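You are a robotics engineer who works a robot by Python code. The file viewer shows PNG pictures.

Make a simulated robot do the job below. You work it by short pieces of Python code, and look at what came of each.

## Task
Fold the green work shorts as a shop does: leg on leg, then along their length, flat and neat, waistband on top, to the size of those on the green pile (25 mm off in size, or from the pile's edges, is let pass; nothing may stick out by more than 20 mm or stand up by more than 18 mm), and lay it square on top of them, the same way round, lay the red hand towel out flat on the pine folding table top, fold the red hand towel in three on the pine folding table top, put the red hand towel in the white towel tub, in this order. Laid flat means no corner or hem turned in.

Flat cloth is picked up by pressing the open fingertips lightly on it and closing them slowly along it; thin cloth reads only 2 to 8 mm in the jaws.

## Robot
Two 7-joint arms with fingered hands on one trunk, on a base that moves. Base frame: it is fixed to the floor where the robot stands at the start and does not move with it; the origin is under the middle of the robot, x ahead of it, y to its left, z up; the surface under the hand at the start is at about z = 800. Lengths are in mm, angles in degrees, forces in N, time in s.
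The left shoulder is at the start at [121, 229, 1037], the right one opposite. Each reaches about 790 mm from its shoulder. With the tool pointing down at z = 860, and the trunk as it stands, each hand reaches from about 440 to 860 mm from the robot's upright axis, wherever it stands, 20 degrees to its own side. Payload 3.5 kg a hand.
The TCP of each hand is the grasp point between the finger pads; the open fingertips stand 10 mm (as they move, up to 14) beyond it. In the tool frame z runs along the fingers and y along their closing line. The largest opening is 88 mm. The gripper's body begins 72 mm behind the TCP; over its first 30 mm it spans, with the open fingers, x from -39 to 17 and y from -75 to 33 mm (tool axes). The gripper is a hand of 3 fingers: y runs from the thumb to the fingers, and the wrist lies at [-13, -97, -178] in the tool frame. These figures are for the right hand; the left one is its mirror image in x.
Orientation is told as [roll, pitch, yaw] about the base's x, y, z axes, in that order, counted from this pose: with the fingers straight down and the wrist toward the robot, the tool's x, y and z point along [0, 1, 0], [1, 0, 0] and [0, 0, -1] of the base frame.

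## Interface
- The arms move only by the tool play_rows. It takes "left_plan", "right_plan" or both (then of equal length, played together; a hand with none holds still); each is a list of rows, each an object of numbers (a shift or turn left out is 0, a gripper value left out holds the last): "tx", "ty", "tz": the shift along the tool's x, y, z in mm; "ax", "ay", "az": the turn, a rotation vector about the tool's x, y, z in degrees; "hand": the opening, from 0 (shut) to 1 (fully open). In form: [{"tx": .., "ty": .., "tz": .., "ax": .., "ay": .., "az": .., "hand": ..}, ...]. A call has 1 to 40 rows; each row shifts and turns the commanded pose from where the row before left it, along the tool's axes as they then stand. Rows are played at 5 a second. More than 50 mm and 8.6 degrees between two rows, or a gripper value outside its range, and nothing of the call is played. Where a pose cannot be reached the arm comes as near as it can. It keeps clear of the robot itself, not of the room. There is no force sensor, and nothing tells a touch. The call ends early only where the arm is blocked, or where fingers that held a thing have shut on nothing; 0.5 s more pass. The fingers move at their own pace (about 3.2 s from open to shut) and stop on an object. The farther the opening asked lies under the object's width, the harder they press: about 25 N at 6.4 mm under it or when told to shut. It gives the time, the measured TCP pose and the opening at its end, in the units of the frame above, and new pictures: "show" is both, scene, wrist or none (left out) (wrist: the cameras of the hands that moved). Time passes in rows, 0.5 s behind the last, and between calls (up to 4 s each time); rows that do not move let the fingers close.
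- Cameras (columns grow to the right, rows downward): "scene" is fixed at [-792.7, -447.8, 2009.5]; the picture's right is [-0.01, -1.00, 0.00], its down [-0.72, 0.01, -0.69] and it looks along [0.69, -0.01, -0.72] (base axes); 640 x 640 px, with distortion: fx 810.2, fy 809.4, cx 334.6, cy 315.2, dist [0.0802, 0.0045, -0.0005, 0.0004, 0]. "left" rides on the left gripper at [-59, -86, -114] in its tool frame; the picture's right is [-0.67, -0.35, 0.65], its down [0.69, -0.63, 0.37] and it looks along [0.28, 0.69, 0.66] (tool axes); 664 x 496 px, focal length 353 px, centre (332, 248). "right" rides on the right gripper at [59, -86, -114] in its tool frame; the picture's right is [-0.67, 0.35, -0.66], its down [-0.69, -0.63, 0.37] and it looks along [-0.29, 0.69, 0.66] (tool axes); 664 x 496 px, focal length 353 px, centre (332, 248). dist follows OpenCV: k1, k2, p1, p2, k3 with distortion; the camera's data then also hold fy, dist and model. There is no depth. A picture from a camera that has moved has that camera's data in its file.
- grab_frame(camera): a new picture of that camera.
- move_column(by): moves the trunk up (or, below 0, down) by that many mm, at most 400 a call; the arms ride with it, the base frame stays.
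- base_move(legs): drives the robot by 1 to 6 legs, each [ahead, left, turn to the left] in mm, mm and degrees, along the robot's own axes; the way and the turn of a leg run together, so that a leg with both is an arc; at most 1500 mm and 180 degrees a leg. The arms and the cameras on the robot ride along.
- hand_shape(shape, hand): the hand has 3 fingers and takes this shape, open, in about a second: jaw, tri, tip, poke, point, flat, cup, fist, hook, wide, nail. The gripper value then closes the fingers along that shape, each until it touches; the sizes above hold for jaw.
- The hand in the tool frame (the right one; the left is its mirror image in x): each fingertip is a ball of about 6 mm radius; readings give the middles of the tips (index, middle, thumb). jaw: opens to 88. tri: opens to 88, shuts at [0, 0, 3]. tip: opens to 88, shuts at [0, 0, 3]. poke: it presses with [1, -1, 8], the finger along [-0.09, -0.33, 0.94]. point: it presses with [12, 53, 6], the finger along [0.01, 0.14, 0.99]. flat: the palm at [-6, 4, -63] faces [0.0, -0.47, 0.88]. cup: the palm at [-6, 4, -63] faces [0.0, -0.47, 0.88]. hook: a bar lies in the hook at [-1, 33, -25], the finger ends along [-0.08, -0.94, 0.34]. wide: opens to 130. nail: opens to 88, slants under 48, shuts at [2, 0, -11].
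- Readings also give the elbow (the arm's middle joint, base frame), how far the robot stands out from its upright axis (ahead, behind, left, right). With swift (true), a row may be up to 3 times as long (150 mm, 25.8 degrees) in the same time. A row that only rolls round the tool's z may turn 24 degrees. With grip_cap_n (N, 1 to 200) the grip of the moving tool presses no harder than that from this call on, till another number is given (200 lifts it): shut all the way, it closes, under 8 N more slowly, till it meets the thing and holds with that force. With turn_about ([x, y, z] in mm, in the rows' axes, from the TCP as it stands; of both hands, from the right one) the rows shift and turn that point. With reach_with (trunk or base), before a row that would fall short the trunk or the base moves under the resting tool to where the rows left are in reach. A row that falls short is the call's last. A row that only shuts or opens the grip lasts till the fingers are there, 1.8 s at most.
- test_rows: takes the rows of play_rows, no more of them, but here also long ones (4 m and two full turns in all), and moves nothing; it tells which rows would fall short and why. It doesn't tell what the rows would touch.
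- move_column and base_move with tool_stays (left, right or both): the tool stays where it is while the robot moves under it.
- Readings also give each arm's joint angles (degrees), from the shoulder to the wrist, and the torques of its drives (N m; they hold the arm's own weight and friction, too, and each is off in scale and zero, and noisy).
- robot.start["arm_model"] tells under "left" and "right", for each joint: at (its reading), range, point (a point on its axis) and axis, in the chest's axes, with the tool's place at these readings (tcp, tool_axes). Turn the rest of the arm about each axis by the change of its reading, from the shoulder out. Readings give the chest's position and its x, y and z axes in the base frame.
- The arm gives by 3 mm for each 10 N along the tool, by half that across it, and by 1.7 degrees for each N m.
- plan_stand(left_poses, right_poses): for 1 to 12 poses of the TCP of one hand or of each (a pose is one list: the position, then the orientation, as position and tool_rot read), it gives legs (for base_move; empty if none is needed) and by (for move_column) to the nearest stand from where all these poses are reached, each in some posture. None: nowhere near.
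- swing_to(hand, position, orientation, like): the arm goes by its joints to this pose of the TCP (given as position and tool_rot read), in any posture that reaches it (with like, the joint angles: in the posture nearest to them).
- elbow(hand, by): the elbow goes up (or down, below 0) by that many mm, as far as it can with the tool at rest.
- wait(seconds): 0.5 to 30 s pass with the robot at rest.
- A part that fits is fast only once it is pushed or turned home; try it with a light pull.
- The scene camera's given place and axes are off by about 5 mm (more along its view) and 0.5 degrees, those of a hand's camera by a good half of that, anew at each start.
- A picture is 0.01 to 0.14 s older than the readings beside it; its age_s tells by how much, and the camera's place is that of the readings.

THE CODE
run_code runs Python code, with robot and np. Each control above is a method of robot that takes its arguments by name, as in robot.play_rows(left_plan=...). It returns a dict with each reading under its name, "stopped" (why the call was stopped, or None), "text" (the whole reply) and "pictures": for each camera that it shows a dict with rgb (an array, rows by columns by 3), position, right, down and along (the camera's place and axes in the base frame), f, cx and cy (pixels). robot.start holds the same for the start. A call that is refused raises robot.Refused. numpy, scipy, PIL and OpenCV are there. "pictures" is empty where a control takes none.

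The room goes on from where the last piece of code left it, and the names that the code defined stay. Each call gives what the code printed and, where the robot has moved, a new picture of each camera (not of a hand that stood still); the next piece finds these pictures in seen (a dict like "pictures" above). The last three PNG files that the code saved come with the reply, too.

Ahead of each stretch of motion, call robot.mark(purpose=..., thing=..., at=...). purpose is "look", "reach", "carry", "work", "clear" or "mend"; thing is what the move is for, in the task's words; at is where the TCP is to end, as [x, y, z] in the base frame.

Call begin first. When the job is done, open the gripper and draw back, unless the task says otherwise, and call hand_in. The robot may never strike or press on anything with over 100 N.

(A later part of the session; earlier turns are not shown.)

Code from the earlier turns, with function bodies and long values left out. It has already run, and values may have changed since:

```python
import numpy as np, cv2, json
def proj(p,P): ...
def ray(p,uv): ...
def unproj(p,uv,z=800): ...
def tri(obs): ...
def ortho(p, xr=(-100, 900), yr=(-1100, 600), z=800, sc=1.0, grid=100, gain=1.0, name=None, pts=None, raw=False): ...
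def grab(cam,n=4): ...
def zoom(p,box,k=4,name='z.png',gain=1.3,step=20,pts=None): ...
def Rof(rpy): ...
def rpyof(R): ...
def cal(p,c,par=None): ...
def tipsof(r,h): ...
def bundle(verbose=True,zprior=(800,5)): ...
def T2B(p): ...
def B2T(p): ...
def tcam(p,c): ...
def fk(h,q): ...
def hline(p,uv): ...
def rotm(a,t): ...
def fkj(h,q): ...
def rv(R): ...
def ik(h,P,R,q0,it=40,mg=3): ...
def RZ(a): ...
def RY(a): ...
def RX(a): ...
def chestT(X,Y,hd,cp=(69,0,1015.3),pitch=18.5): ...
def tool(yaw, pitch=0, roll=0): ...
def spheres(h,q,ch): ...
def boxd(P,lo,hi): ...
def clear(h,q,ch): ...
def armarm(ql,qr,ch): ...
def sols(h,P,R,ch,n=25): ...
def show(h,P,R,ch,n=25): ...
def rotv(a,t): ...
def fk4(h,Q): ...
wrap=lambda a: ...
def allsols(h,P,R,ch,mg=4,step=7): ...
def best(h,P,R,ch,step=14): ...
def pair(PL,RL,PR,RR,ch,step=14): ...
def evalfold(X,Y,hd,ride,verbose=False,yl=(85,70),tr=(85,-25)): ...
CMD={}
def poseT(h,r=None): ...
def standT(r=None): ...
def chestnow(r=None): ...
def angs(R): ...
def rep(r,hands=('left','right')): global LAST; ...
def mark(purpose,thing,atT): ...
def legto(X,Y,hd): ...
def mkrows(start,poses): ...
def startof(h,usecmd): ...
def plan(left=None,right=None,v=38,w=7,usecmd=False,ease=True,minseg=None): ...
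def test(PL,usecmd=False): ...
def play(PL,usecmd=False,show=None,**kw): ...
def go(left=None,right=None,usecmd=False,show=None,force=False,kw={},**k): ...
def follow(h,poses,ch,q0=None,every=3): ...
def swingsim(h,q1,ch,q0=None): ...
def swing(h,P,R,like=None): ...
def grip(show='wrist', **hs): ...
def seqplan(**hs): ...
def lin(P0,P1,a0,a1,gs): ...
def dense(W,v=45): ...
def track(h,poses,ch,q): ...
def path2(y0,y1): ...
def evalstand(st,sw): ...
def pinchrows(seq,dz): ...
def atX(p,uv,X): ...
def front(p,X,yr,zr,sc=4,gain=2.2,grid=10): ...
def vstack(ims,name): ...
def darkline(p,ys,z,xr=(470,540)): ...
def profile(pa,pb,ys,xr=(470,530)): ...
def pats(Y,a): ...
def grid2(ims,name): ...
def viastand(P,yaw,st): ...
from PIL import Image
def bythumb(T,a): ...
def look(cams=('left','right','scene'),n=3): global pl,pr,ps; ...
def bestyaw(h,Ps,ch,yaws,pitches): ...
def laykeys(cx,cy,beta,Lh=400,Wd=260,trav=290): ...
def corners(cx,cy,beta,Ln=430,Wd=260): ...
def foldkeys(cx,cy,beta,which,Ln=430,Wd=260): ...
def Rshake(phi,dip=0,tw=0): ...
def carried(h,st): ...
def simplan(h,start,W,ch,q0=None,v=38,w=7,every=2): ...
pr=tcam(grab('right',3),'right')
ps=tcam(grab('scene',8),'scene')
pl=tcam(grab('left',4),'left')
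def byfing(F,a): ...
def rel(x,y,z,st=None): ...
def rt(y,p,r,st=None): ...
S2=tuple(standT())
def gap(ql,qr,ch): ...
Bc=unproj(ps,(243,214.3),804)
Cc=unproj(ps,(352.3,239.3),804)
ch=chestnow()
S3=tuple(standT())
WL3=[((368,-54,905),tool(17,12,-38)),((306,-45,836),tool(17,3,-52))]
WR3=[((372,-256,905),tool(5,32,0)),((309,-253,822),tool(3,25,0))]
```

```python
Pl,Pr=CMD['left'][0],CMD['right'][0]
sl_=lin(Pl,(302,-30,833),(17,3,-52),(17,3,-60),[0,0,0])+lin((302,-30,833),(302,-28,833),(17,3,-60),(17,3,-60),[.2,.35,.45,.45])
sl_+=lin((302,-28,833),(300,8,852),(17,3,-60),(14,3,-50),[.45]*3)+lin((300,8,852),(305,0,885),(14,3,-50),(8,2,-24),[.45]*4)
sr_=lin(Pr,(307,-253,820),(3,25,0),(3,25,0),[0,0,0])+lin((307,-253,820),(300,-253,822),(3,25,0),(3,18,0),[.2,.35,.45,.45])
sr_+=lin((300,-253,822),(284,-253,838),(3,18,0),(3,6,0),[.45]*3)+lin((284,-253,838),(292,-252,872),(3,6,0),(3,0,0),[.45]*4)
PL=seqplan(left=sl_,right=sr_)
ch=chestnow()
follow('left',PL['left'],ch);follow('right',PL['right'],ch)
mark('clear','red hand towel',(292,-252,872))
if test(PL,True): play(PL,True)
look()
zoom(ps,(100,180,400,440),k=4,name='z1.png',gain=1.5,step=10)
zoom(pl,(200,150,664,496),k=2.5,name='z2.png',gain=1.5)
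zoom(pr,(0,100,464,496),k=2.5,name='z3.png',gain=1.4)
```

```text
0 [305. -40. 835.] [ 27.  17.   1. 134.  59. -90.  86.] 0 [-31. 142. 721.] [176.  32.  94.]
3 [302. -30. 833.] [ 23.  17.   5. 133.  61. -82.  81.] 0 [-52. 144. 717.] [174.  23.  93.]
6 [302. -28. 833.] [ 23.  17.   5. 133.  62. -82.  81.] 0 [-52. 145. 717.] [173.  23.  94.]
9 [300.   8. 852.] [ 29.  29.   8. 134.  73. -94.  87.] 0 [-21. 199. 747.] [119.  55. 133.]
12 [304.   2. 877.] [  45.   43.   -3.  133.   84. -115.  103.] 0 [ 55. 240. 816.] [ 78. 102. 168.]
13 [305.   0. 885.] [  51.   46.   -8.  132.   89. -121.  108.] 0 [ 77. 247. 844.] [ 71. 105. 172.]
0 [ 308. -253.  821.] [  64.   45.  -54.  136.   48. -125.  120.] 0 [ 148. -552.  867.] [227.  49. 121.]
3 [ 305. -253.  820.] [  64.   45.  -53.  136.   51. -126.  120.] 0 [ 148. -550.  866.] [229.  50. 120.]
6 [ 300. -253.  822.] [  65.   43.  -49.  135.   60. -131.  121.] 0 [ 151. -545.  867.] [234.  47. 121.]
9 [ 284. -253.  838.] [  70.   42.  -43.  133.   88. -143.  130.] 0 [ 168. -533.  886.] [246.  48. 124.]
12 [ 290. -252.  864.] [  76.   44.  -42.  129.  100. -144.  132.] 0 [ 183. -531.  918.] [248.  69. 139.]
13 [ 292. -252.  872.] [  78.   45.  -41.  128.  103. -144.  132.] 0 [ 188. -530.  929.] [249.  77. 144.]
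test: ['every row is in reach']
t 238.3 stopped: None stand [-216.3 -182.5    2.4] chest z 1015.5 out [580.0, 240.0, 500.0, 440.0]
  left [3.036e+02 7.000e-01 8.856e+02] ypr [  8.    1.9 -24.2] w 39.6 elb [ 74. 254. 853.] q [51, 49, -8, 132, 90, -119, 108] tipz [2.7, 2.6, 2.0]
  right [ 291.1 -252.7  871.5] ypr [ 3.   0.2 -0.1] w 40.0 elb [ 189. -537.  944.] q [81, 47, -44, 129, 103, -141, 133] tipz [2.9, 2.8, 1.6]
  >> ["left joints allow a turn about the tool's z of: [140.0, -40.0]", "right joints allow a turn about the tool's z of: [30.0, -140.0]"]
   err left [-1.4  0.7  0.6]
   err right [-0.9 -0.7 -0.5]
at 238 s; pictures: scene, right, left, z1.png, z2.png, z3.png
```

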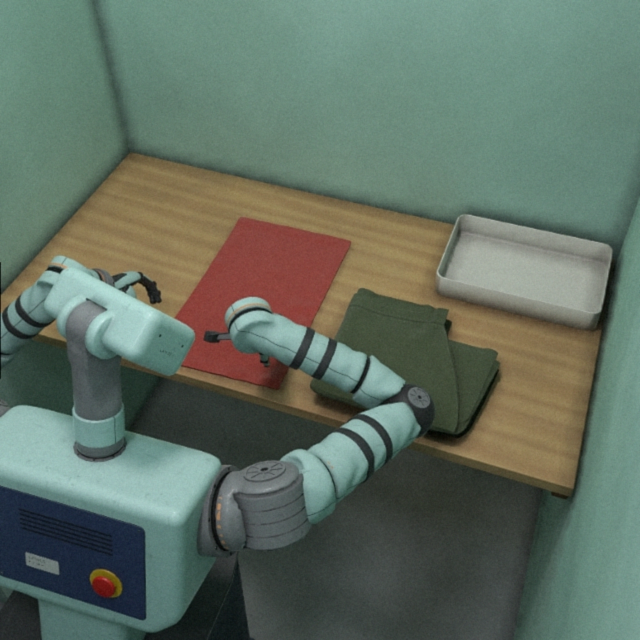

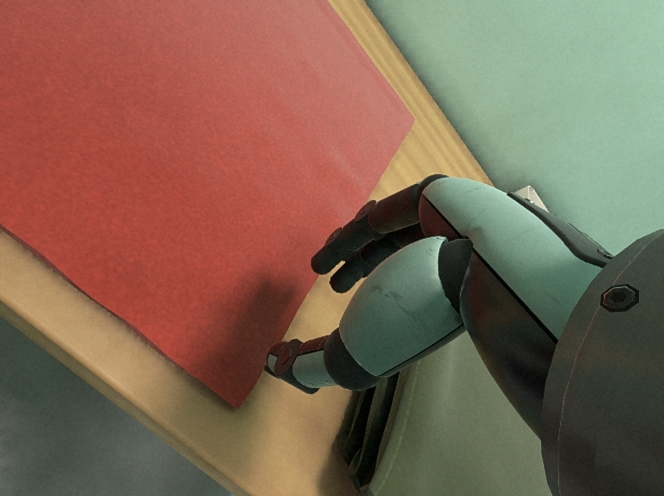

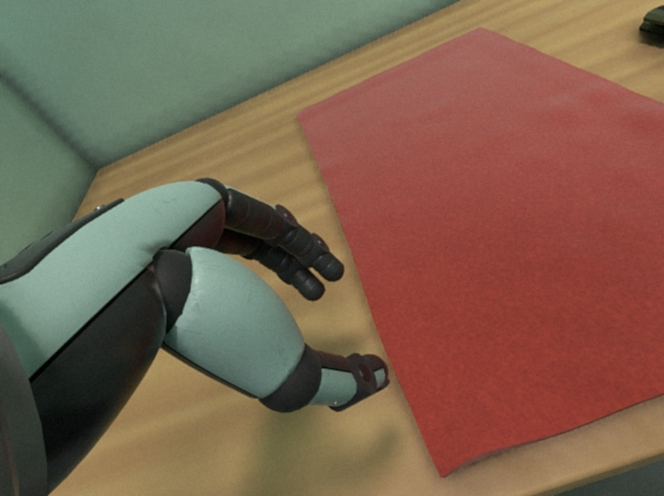

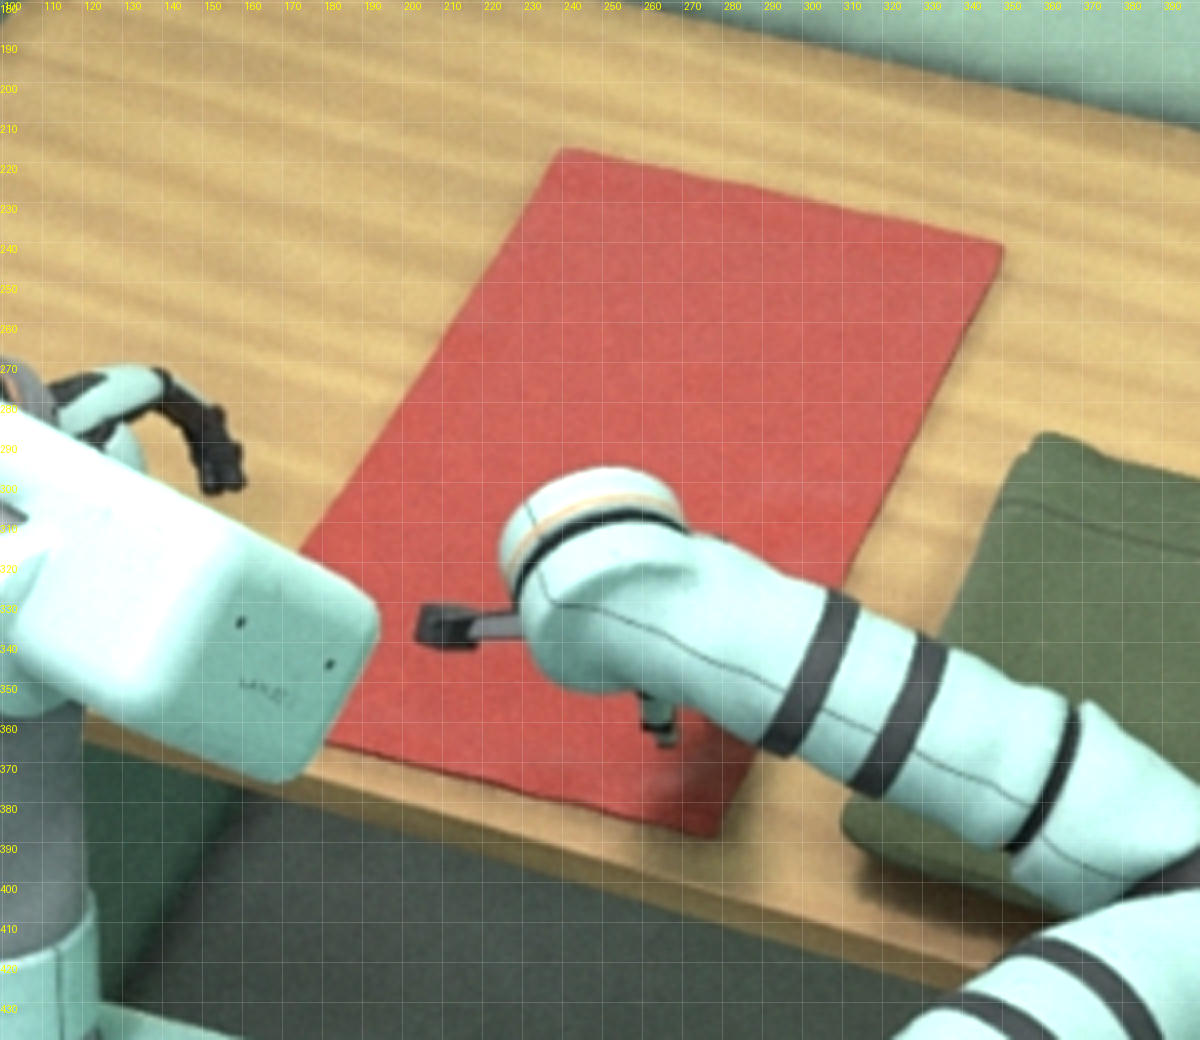

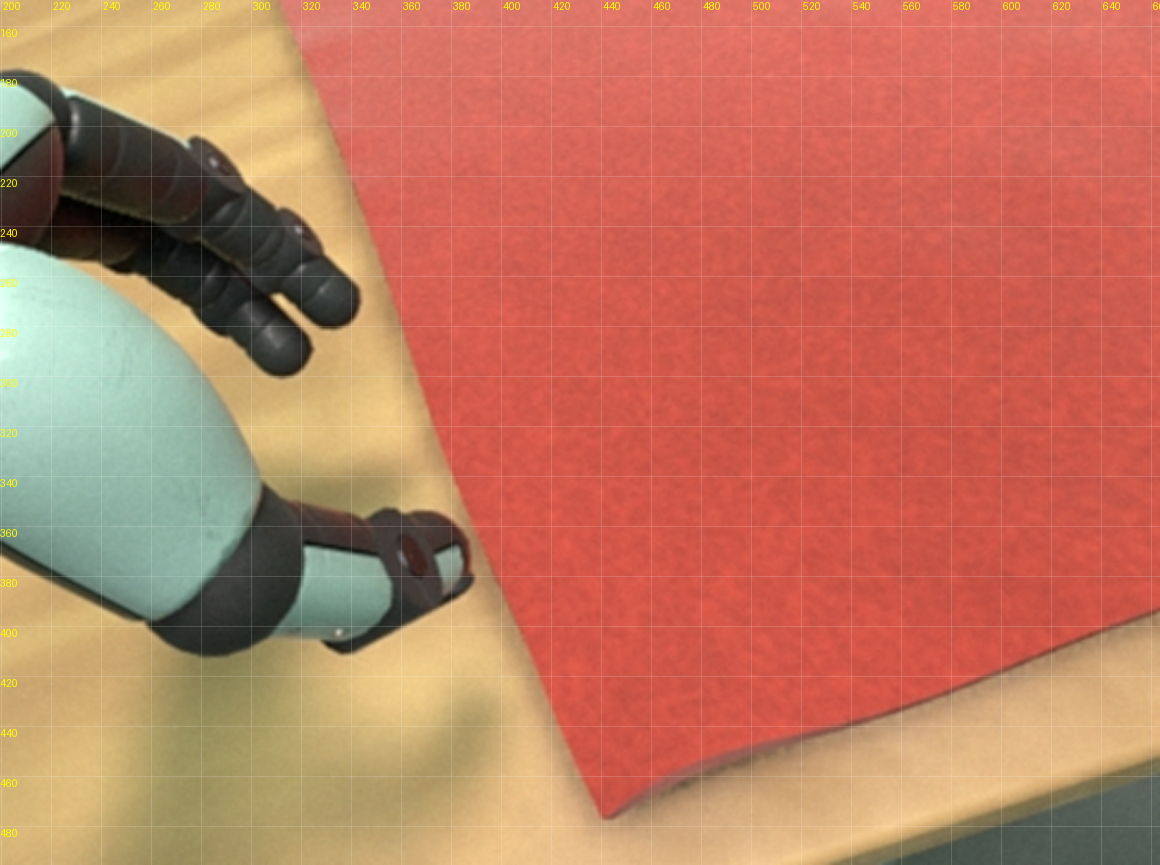

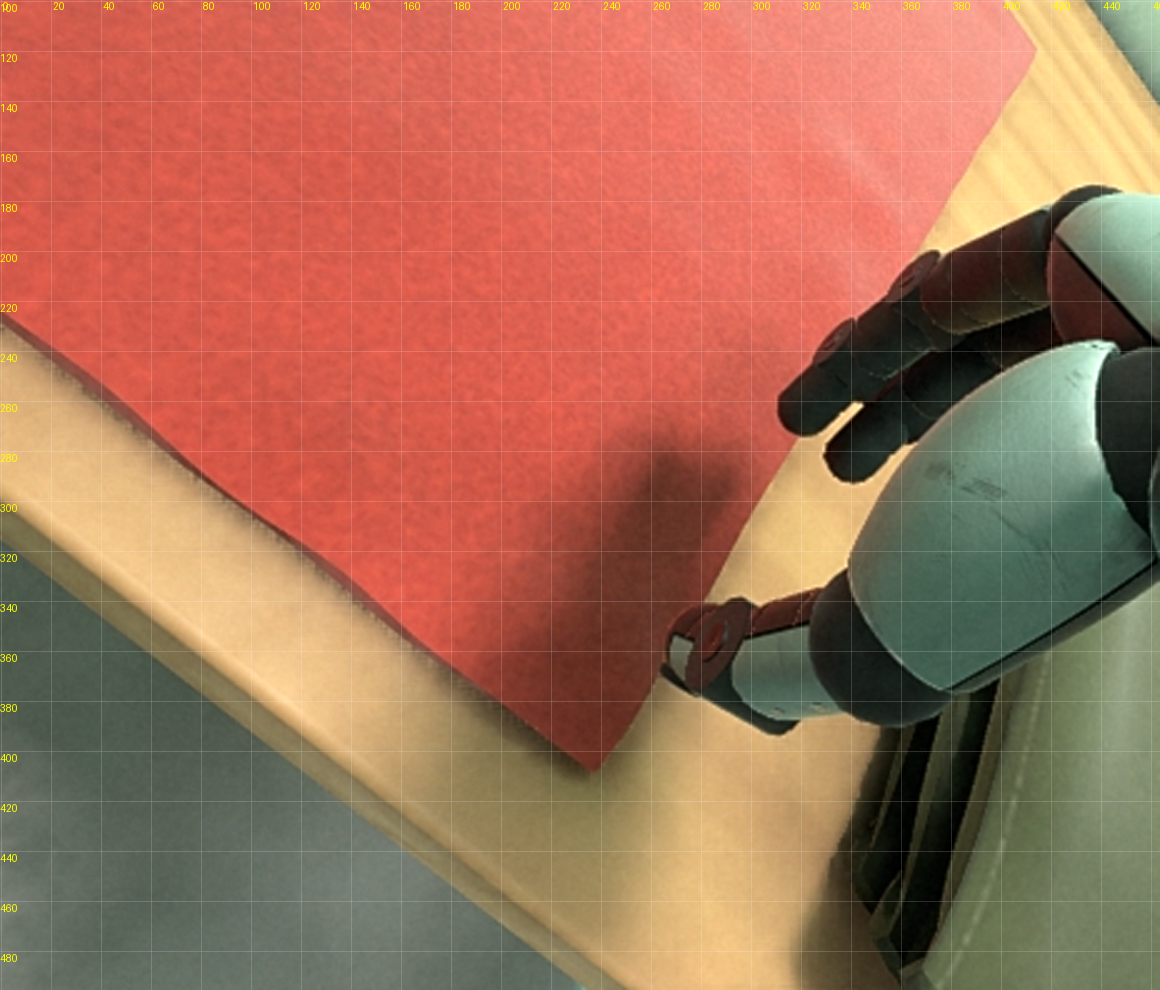

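```python
rep(robot.wait(seconds=1.5))
look(n=4)
cs={'A':[(pl,(441,477))],'D':[(pr,(237,408)),(ps,(278.5,389))],'B':[(ps,(239.5,217)),(pl,(299,118))],'C':[(ps,(350.5,241)),(pr,(415,119)),(pl,(479,28))]}
for k,v in cs.items(): print(k,[unproj(p,uv,804).round(1) for p,uv in v])
a=ortho(ps,(200,760),(-360,60),z=804,sc=1.4,grid=50,gain=1.4)
b=ortho(pl,(200,760),(-360,60),z=804,sc=1.4,grid=50,gain=1.4)
c=ortho(pr,(200,760),(-360,60),z=804,sc=1.4,grid=50,gain=1.4)
im=Image.new('RGB',(a.size[0]*3,a.size[1]));[im.paste(x,(i*a.size[0],0)) for i,x in enumerate((a,b,c))];im.save('o.png')
```

```text
t 239.8 stopped: None stand [-216.3 -182.5    2.4] chest z 1015.4 out [580.0, 240.0, 500.0, 440.0]
  left [3.036e+02 6.000e-01 8.855e+02] ypr [  8.    1.9 -24.2] w 39.6 elb [ 74. 254. 853.] q [51, 49, -8, 132, 90, -119, 108] tipz [2.7, 2.6, 2.0]
  right [ 291.2 -252.6  871.4] ypr [ 3.   0.2 -0.1] w 40.0 elb [ 189. -537.  943.] q [81, 47, -44, 129, 103, -141, 133] tipz [2.9, 2.8, 1.6]
A [array([252.8, -11.1, 804. ])]
D [array([ 262.1, -274.5,  804. ]), array([ 261.8, -274.8,  804. ])]
B [array([ 6.95e+02, -2.00e-01,  8.04e+02]), array([680.2,  -4.2, 804. ])]
C [array([ 701.3, -267.5,  804. ]), array([ 707.5, -268.2,  804. ]), array([ 700.4, -267.4,  804. ])]
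at 240 s; pictures: scene, o.png
```

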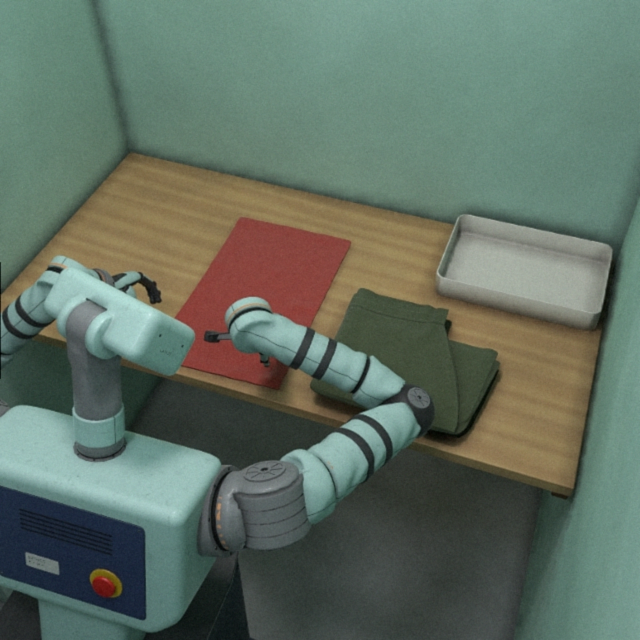

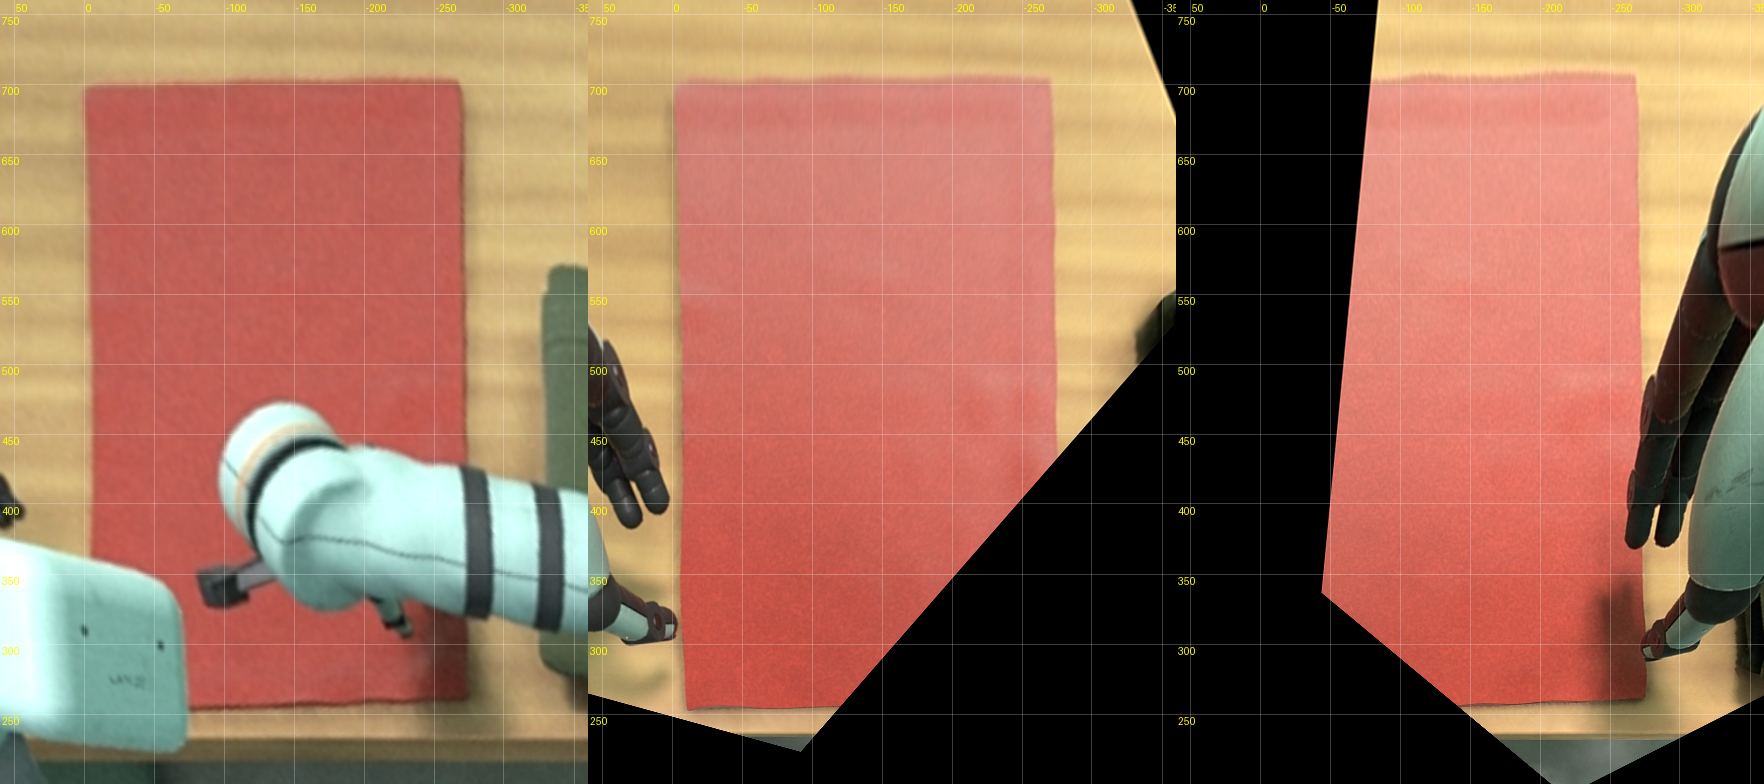

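```python
tA,tD,tB,tC=[np.array(p,float) for p in[(253,-11,0),(262,-274.5,0),(698,-2,0),(705,-268,0)]]
u=(tB+tC-tA-tD);u/=np.linalg.norm(u);v=np.array([-u[1],u[0],0]);ax=np.degrees(np.arctan2(u[1],u[0]));print(ax)
PLp=tA+u*32-v*28+[0,0,810];PRp=tD+u*32+v*28+[0,0,810];print(PLp,PRp)
ch=chestnow()
def foldpath(P0,sgn,pts,yaw):
    return [(P0+u*sgn*dx+[0,0,z-P0[2]],tool(yaw,p,0)) for dx,z,p in pts]
F1=[(10,842,0),(52,883,-3),(102,894,-10),(152,872,-18),(186,838,-24),(195,826,-25)]
for h,Pp in(('left',PLp),('right',PRp)):
    W=[(Pp+[2,0,25],tool(ax,0,0)),(Pp,tool(ax,0,0))]+foldpath(Pp,1,F1,ax)+[(Pp+u*275+[0,0,70],tool(ax,-5,0))]
    simplan(h,poseT(h),W,ch,v=25,every=3);print()
```

```text
0.9999937009153805
[285.48379061 -38.43726203 810.        ] [ 293.506462   -245.94579099  810.        ]
0 [301.  -8. 882.] [  54.   49.  -12.  132.   90. -122.  111.] 0 [ 86. 251. 859.] [ 67. 101. 164.]
3 [288. -38. 841.] [  66.   48.  -34.  131.   92. -136.  120.] 0 [127. 226. 886.] [ 92.  79. 149.]
6 [298. -38. 847.] [  68.   47.  -35.  128.   95. -138.  119.] 0 [136. 220. 895.] [ 98.  77. 157.]
9 [357. -37. 889.] [  78.   44.  -32.  110.  102. -138.  110.] 0 [166. 193. 928.] [125.  85. 157.]
12 [427. -36. 879.] [  84.   34.  -28.   80.   97. -136.   91.] 0 [191. 137. 938.] [181.  84. 135.]
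15 [479. -35. 826.] [  92.   24.  -27.   46.   83. -120.   66.] 0 [206.  78. 958.] [240.  71. 111.]
18 [536. -34. 847.] [ 95.  24. -30.  42.  69. -99.  55.] 0 [209.  73. 975.] [245.  94. 107.]
20 [560. -34. 880.] [100.  23. -31.  35.  66. -92.  50.] 0 [ 212.   61. 1002.] [257. 125.  99.]

0 [ 294. -249.  860.] [  78.   45.  -44.  128.   99. -140.  131.] 0 [ 187. -532.  928.] [247.  77. 145.]
3 [ 297. -246.  825.] [  72.   42.  -45.  126.   91. -139.  129.] 0 [ 177. -526.  895.] [253.  51. 152.]
6 [ 344. -245.  883.] [  81.   41.  -39.  113.  100. -139.  121.] 0 [ 198. -509.  936.] [270.  80. 146.]
9 [ 415. -244.  890.] [  87.   33.  -34.   86.   98. -136.  102.] 0 [ 214. -463.  947.] [316.  88. 128.]
12 [ 473. -243.  846.] [  92.   23.  -30.   53.   86. -124.   77.] 0 [ 221. -404.  961.] [327.  91. 106.]
15 [ 523. -242.  832.] [  97.   20.  -34.   38.   73. -102.   61.] 0 [ 223. -381.  979.] [288.  78.  96.]
18 [ 568. -241.  880.] [105.  18. -36.  26.  66. -87.  51.] 0 [ 223. -359. 1021.] [259. 125.  83.]
at 240 s; pictures: none, as the robot has not moved
```

```python
Rf=tool(ax,0,0)
mark('reach','red hand towel',PRp)
PL=plan(left=[(PLp+[2,3,26],Rf,.41),(PLp,Rf)],right=[(PRp+[0,-1,26],Rf,.41),(PRp,Rf)],v=24,w=6,usecmd=True,minseg=[1,2])
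cl=[.41,.36,.31,.26,.21,.16,.11,.06,0,0,0]
PL['left']+=[(PLp,Rf,g) for g in cl];PL['right']+=[(PRp,Rf,g) for g in cl]
if test(PL,True): play(PL,True)
look()
zoom(pl,(220,150,560,440),k=3,name='z2.png',gain=1.5)
zoom(pr,(100,100,464,440),k=3,name='z3.png',gain=1.4)
a=ortho(ps,(200,760),(-360,60),z=804,sc=1.6,grid=50,gain=1.4,name='o.png')
```

```text
test: ['every row is in reach']
t 244.6 stopped: None stand [-216.3 -182.5    2.4] chest z 1016.1 out [550.0, 240.0, 460.0, 430.0]
  left [284.5 -38.8 811.9] ypr [0.9 0.2 0. ] w 6.1 elb [113. 220. 864.] q [61, 45, -35, 131, 86, -136, 117] tipz [3.0, 2.5, -0.4]
  right [ 292.6 -246.5  811.5] ypr [1.1 0.2 0. ] w 7.2 elb [ 171. -529.  888.] q [71, 41, -46, 127, 88, -138, 129] tipz [2.5, 2.2, 0.1]
  >> ["left joints allow a turn about the tool's z of: [150.0, -30.0]", "right joints allow a turn about the tool's z of: [20.0, -160.0]"]
   err left [-1.  -0.4  1.9]
   err right [-1.  -0.6  1.5]
at 245 s; pictures: scene, right, left, z2.png, z3.png, o.png
```

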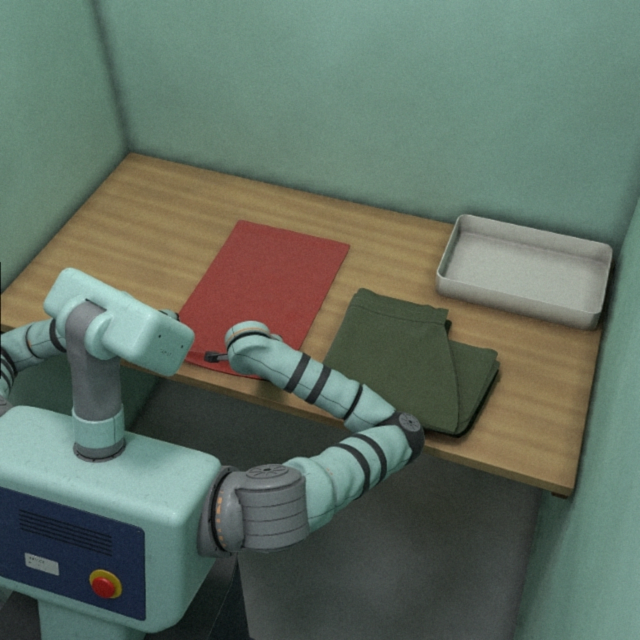

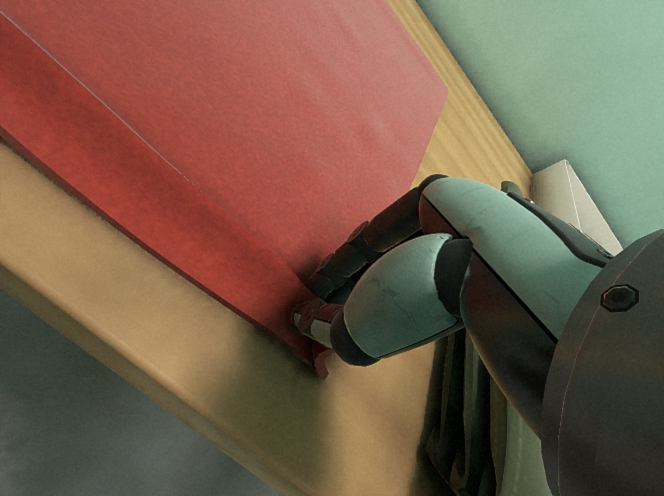

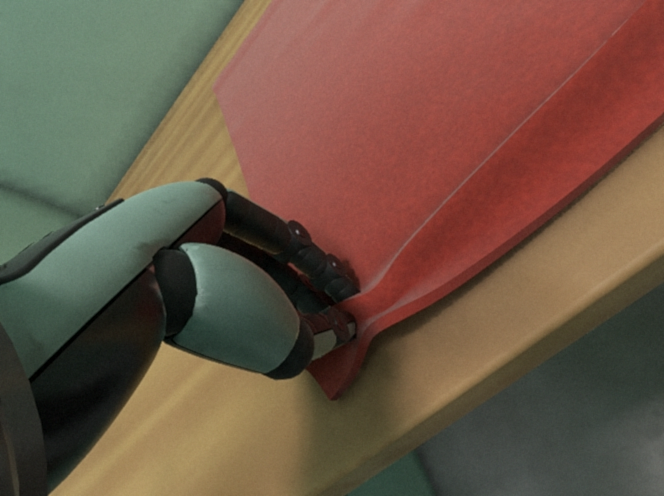

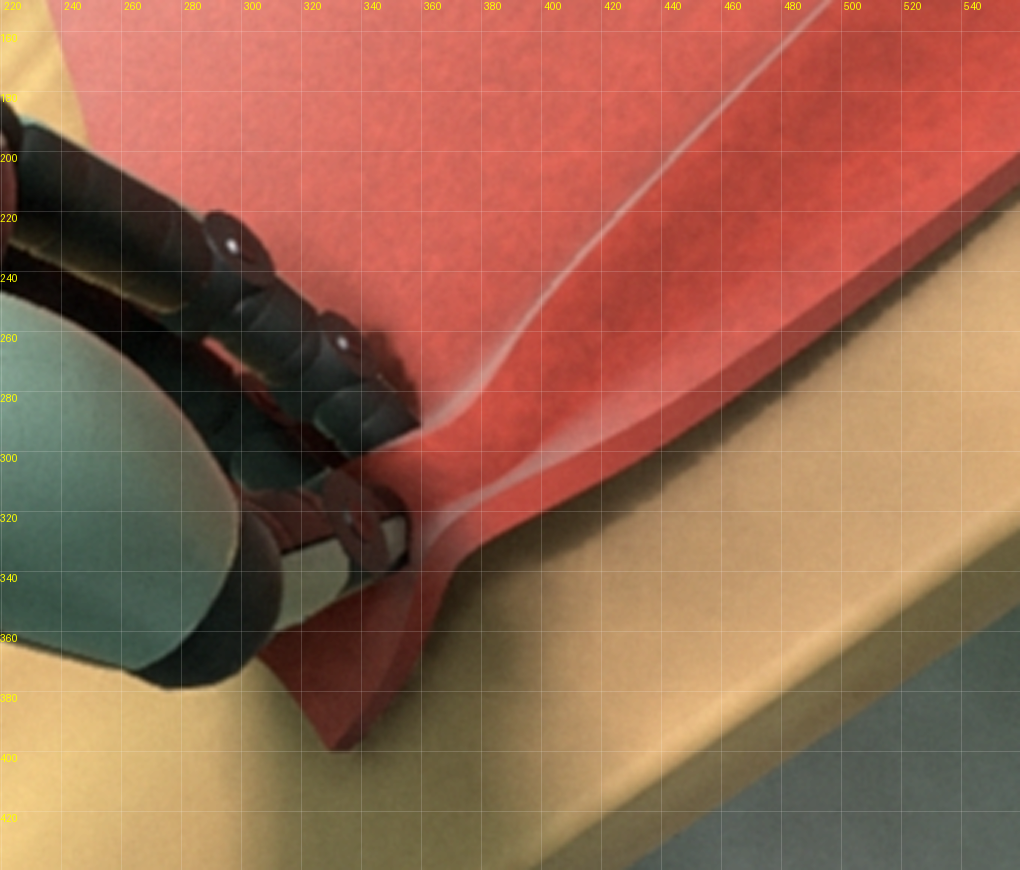

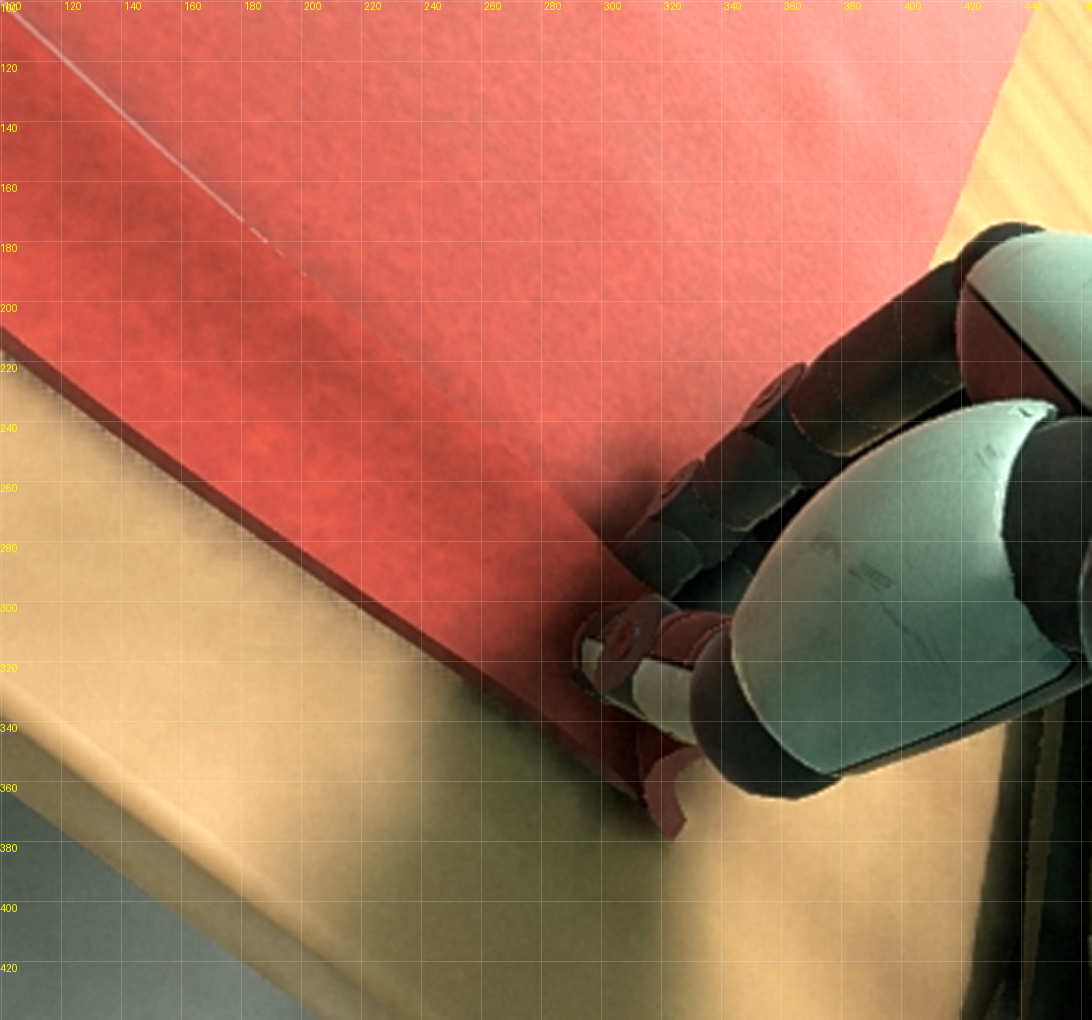

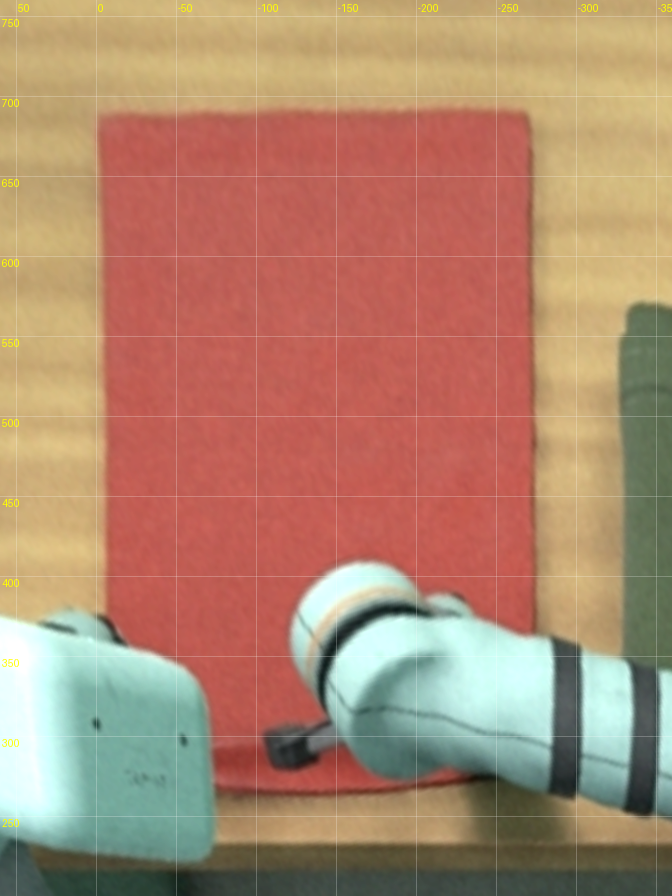

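```python
F1=[(10,844,0),(50,886,-3),(102,897,-10),(152,875,-18),(184,840,-24),(193,826,-25)]
WLf=foldpath(PLp,1,F1,ax);WRf=foldpath(PRp,1,F1,ax)
mark('work','red hand towel',WRf[-1][0])
go(left=WLf,right=WRf,v=22,w=6,usecmd=True)
look()
zoom(pl,(220,100,664,496),k=2.5,name='z2.png',gain=1.5)
zoom(pr,(0,100,464,496),k=2.5,name='z3.png',gain=1.4)
a=ortho(ps,(300,760),(-360,60),z=806,sc=1.8,grid=50,gain=1.4,name='o.png')
```

```text
test: ['every row is in reach']
t 248.5 stopped: None stand [-216.3 -182.5    2.4] chest z 1014.9 out [760.0, 240.0, 330.0, 300.0]
  left [478.  -34.9 826.8] ypr [  0.9 -24.8   0. ] w 3.2 elb [203.  84. 956.] q [91, 25, -28, 50, 84, -122, 68] tipz [2.4, 3.4, 0.9]
  right [ 486.3 -242.5  826.5] ypr [  1.2 -24.9  -0.1] w 4.0 elb [ 221. -389.  971.] q [95, 20, -32, 43, 84, -118, 70] tipz [2.8, 2.8, 1.7]
  >> ["left joints allow a turn about the tool's z of: [40.0, -40.0]", "right joints allow a turn about the tool's z of: [30.0, -40.0]"]
   err left [-0.4  0.1  0.8]
   err right [-0.2  0.1  0.5]
at 249 s; pictures: scene, right, left, z2.png, z3.png, o.png
```

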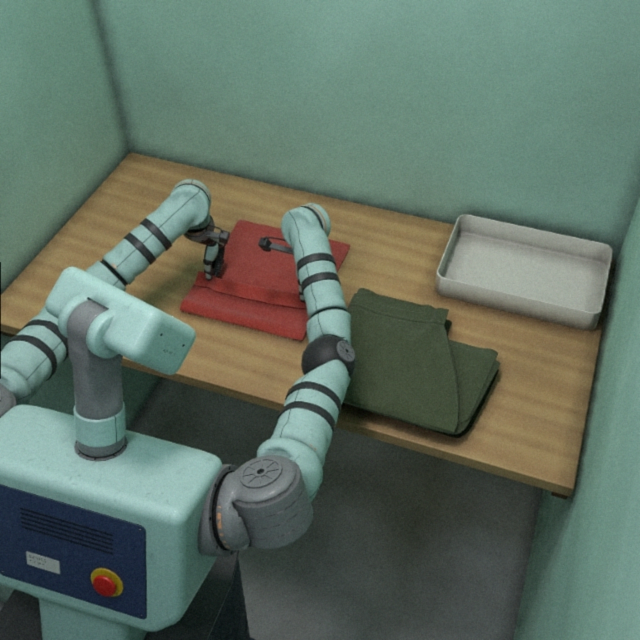

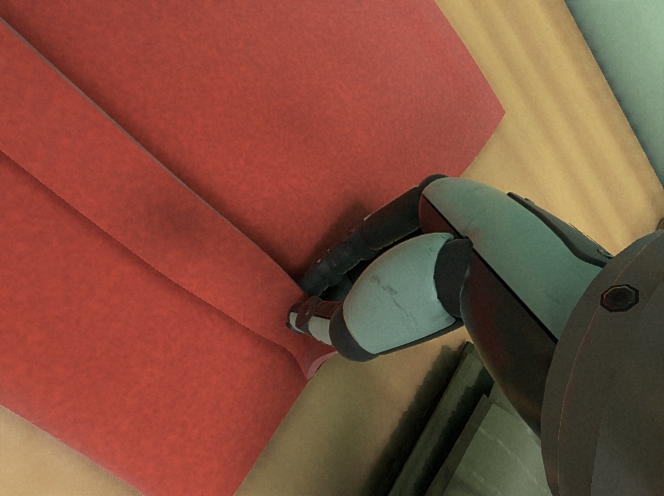

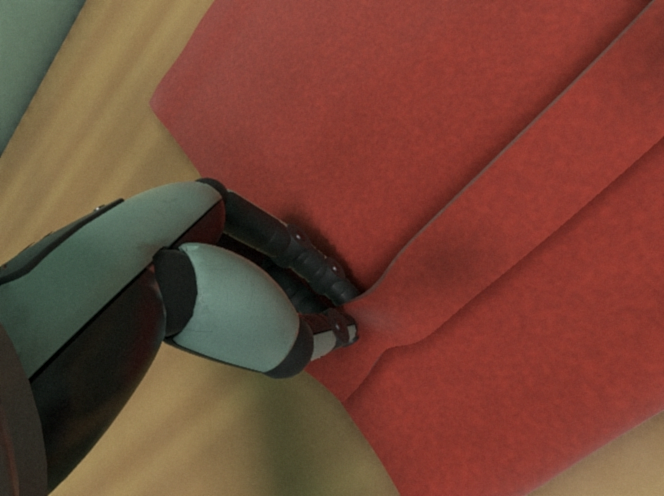

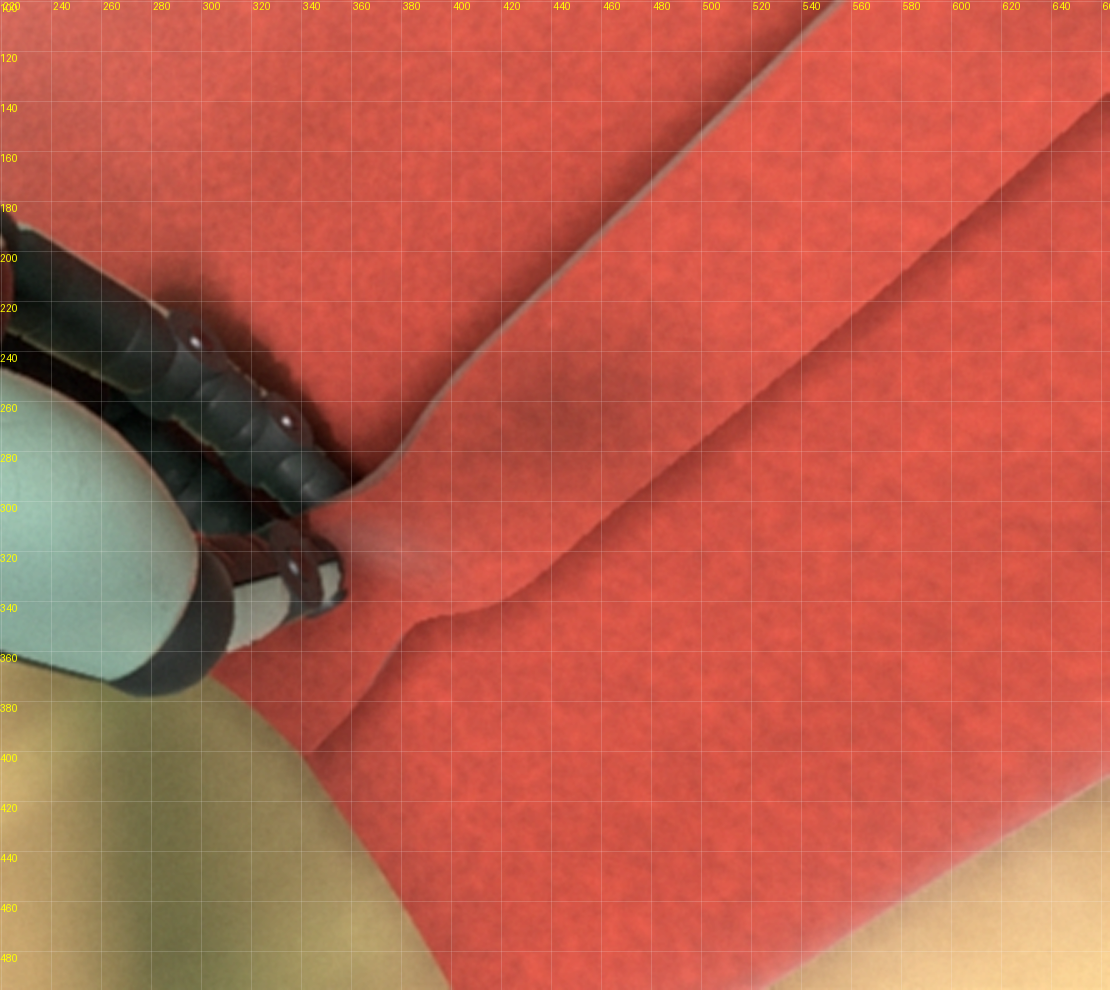

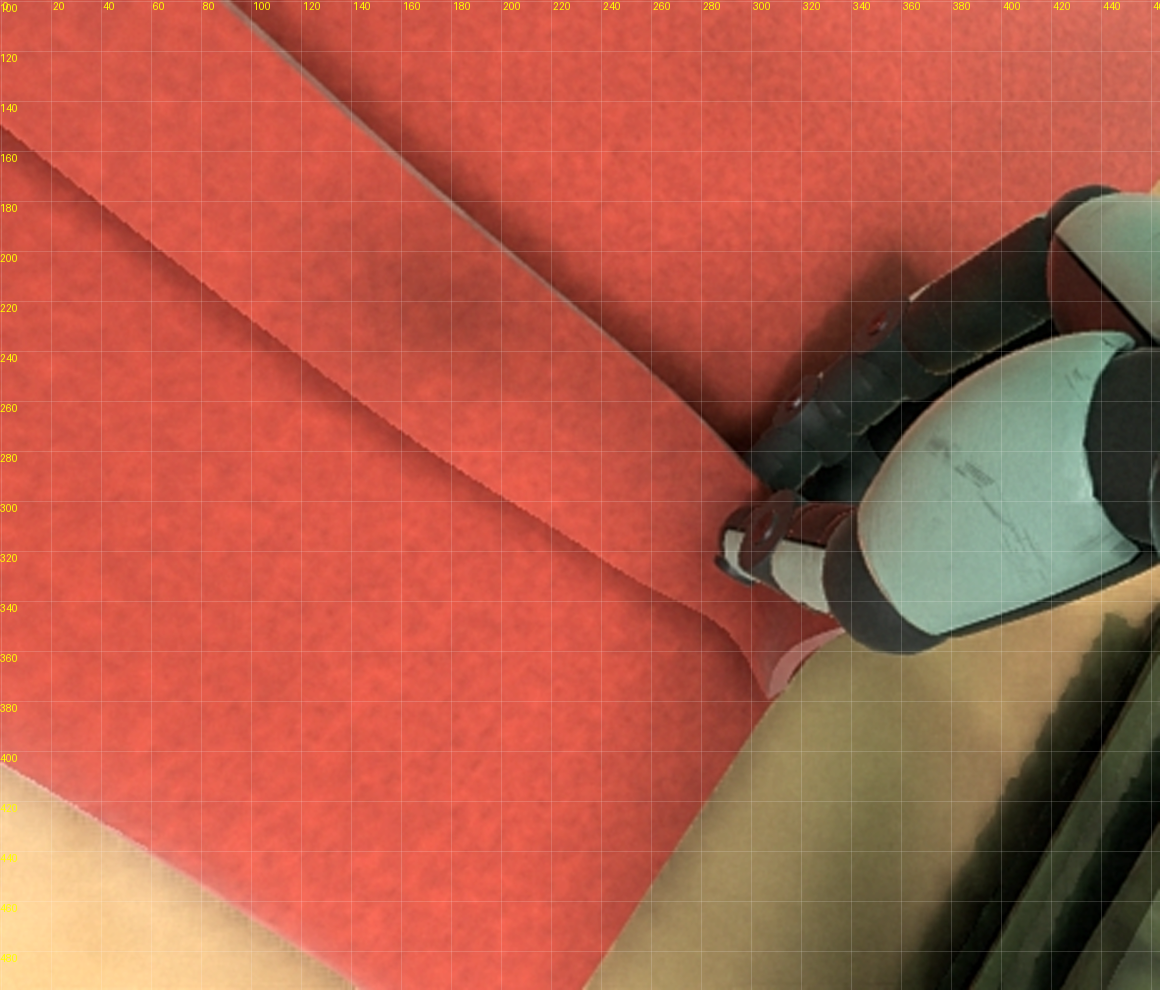

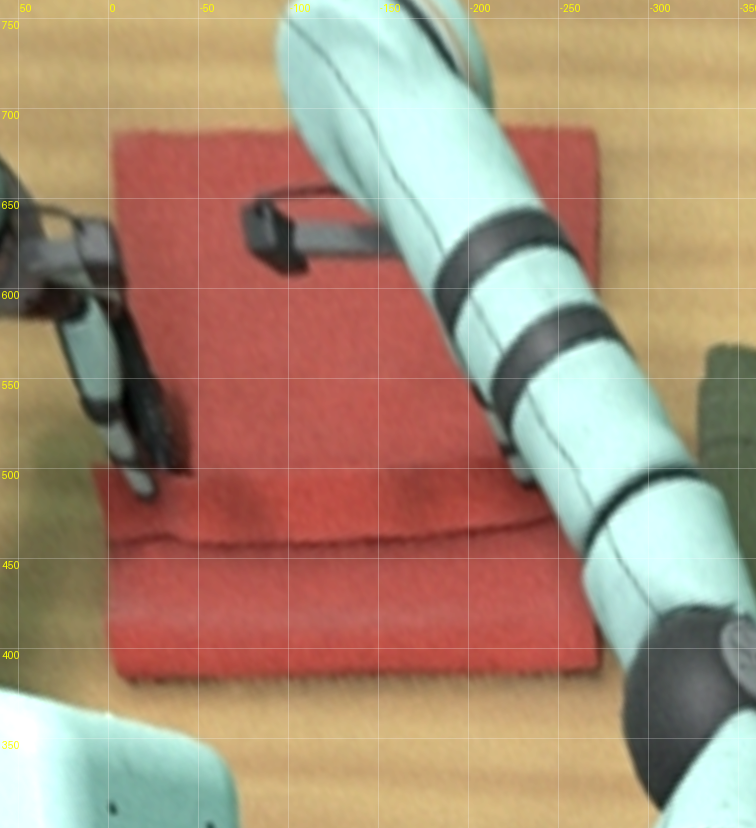

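```python
REL1=[(4,826,-21,.15),(12,826,-13,.3),(20,825.5,-7,.42),(33,825,-3,.42),(47,825,0,.42),(61,825,0,.42),(75,826,1,.42),(86,830,2,.42),(92,842,4,.42),(92,858,6,.42),(88,868,7,.42)]
def relrows(P0,sgn,pts,yaw): return [(np.array([P0[0],P0[1],0])+u*sgn*dx+[0,0,z],tool(yaw,p,0),g) for dx,z,p,g in pts]
PL=seqplan(left=relrows(CMD['left'][0],1,REL1,ax),right=relrows(CMD['right'][0],1,REL1,ax))
mark('clear','red hand towel',PL['right'][-1][0])
if test(PL,True): play(PL,True)
look()
a=ortho(ps,(300,760),(-360,60),z=806,sc=1.8,grid=50,gain=1.4,name='o.png')
```

```text
test: ['every row is in reach']
t 251.5 stopped: None stand [-216.3 -182.5    2.4] chest z 1014.8 out [840.0, 240.0, 350.0, 320.0]
  left [565.4 -33.2 869. ] ypr [ 0.8  6.9 -0.2] w 37.4 elb [199. 103. 950.] q [89, 29, -31, 58, 56, -88, 58] tipz [2.8, 2.6, 1.4]
  right [ 573.4 -242.1  868.3] ypr [0.7 7.1 0.1] w 35.3 elb [ 220. -415.  964.] q [93, 25, -37, 54, 56, -86, 64] tipz [2.4, 3.8, 2.8]
  >> ["left joints allow a turn about the tool's z of: [50.0, -50.0]", "right joints allow a turn about the tool's z of: [40.0, -50.0]"]
   err left [-1.   0.4  1. ]
   err right [-1.  -1.   0.3]
at 252 s; pictures: scene, right, left, o.png
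```

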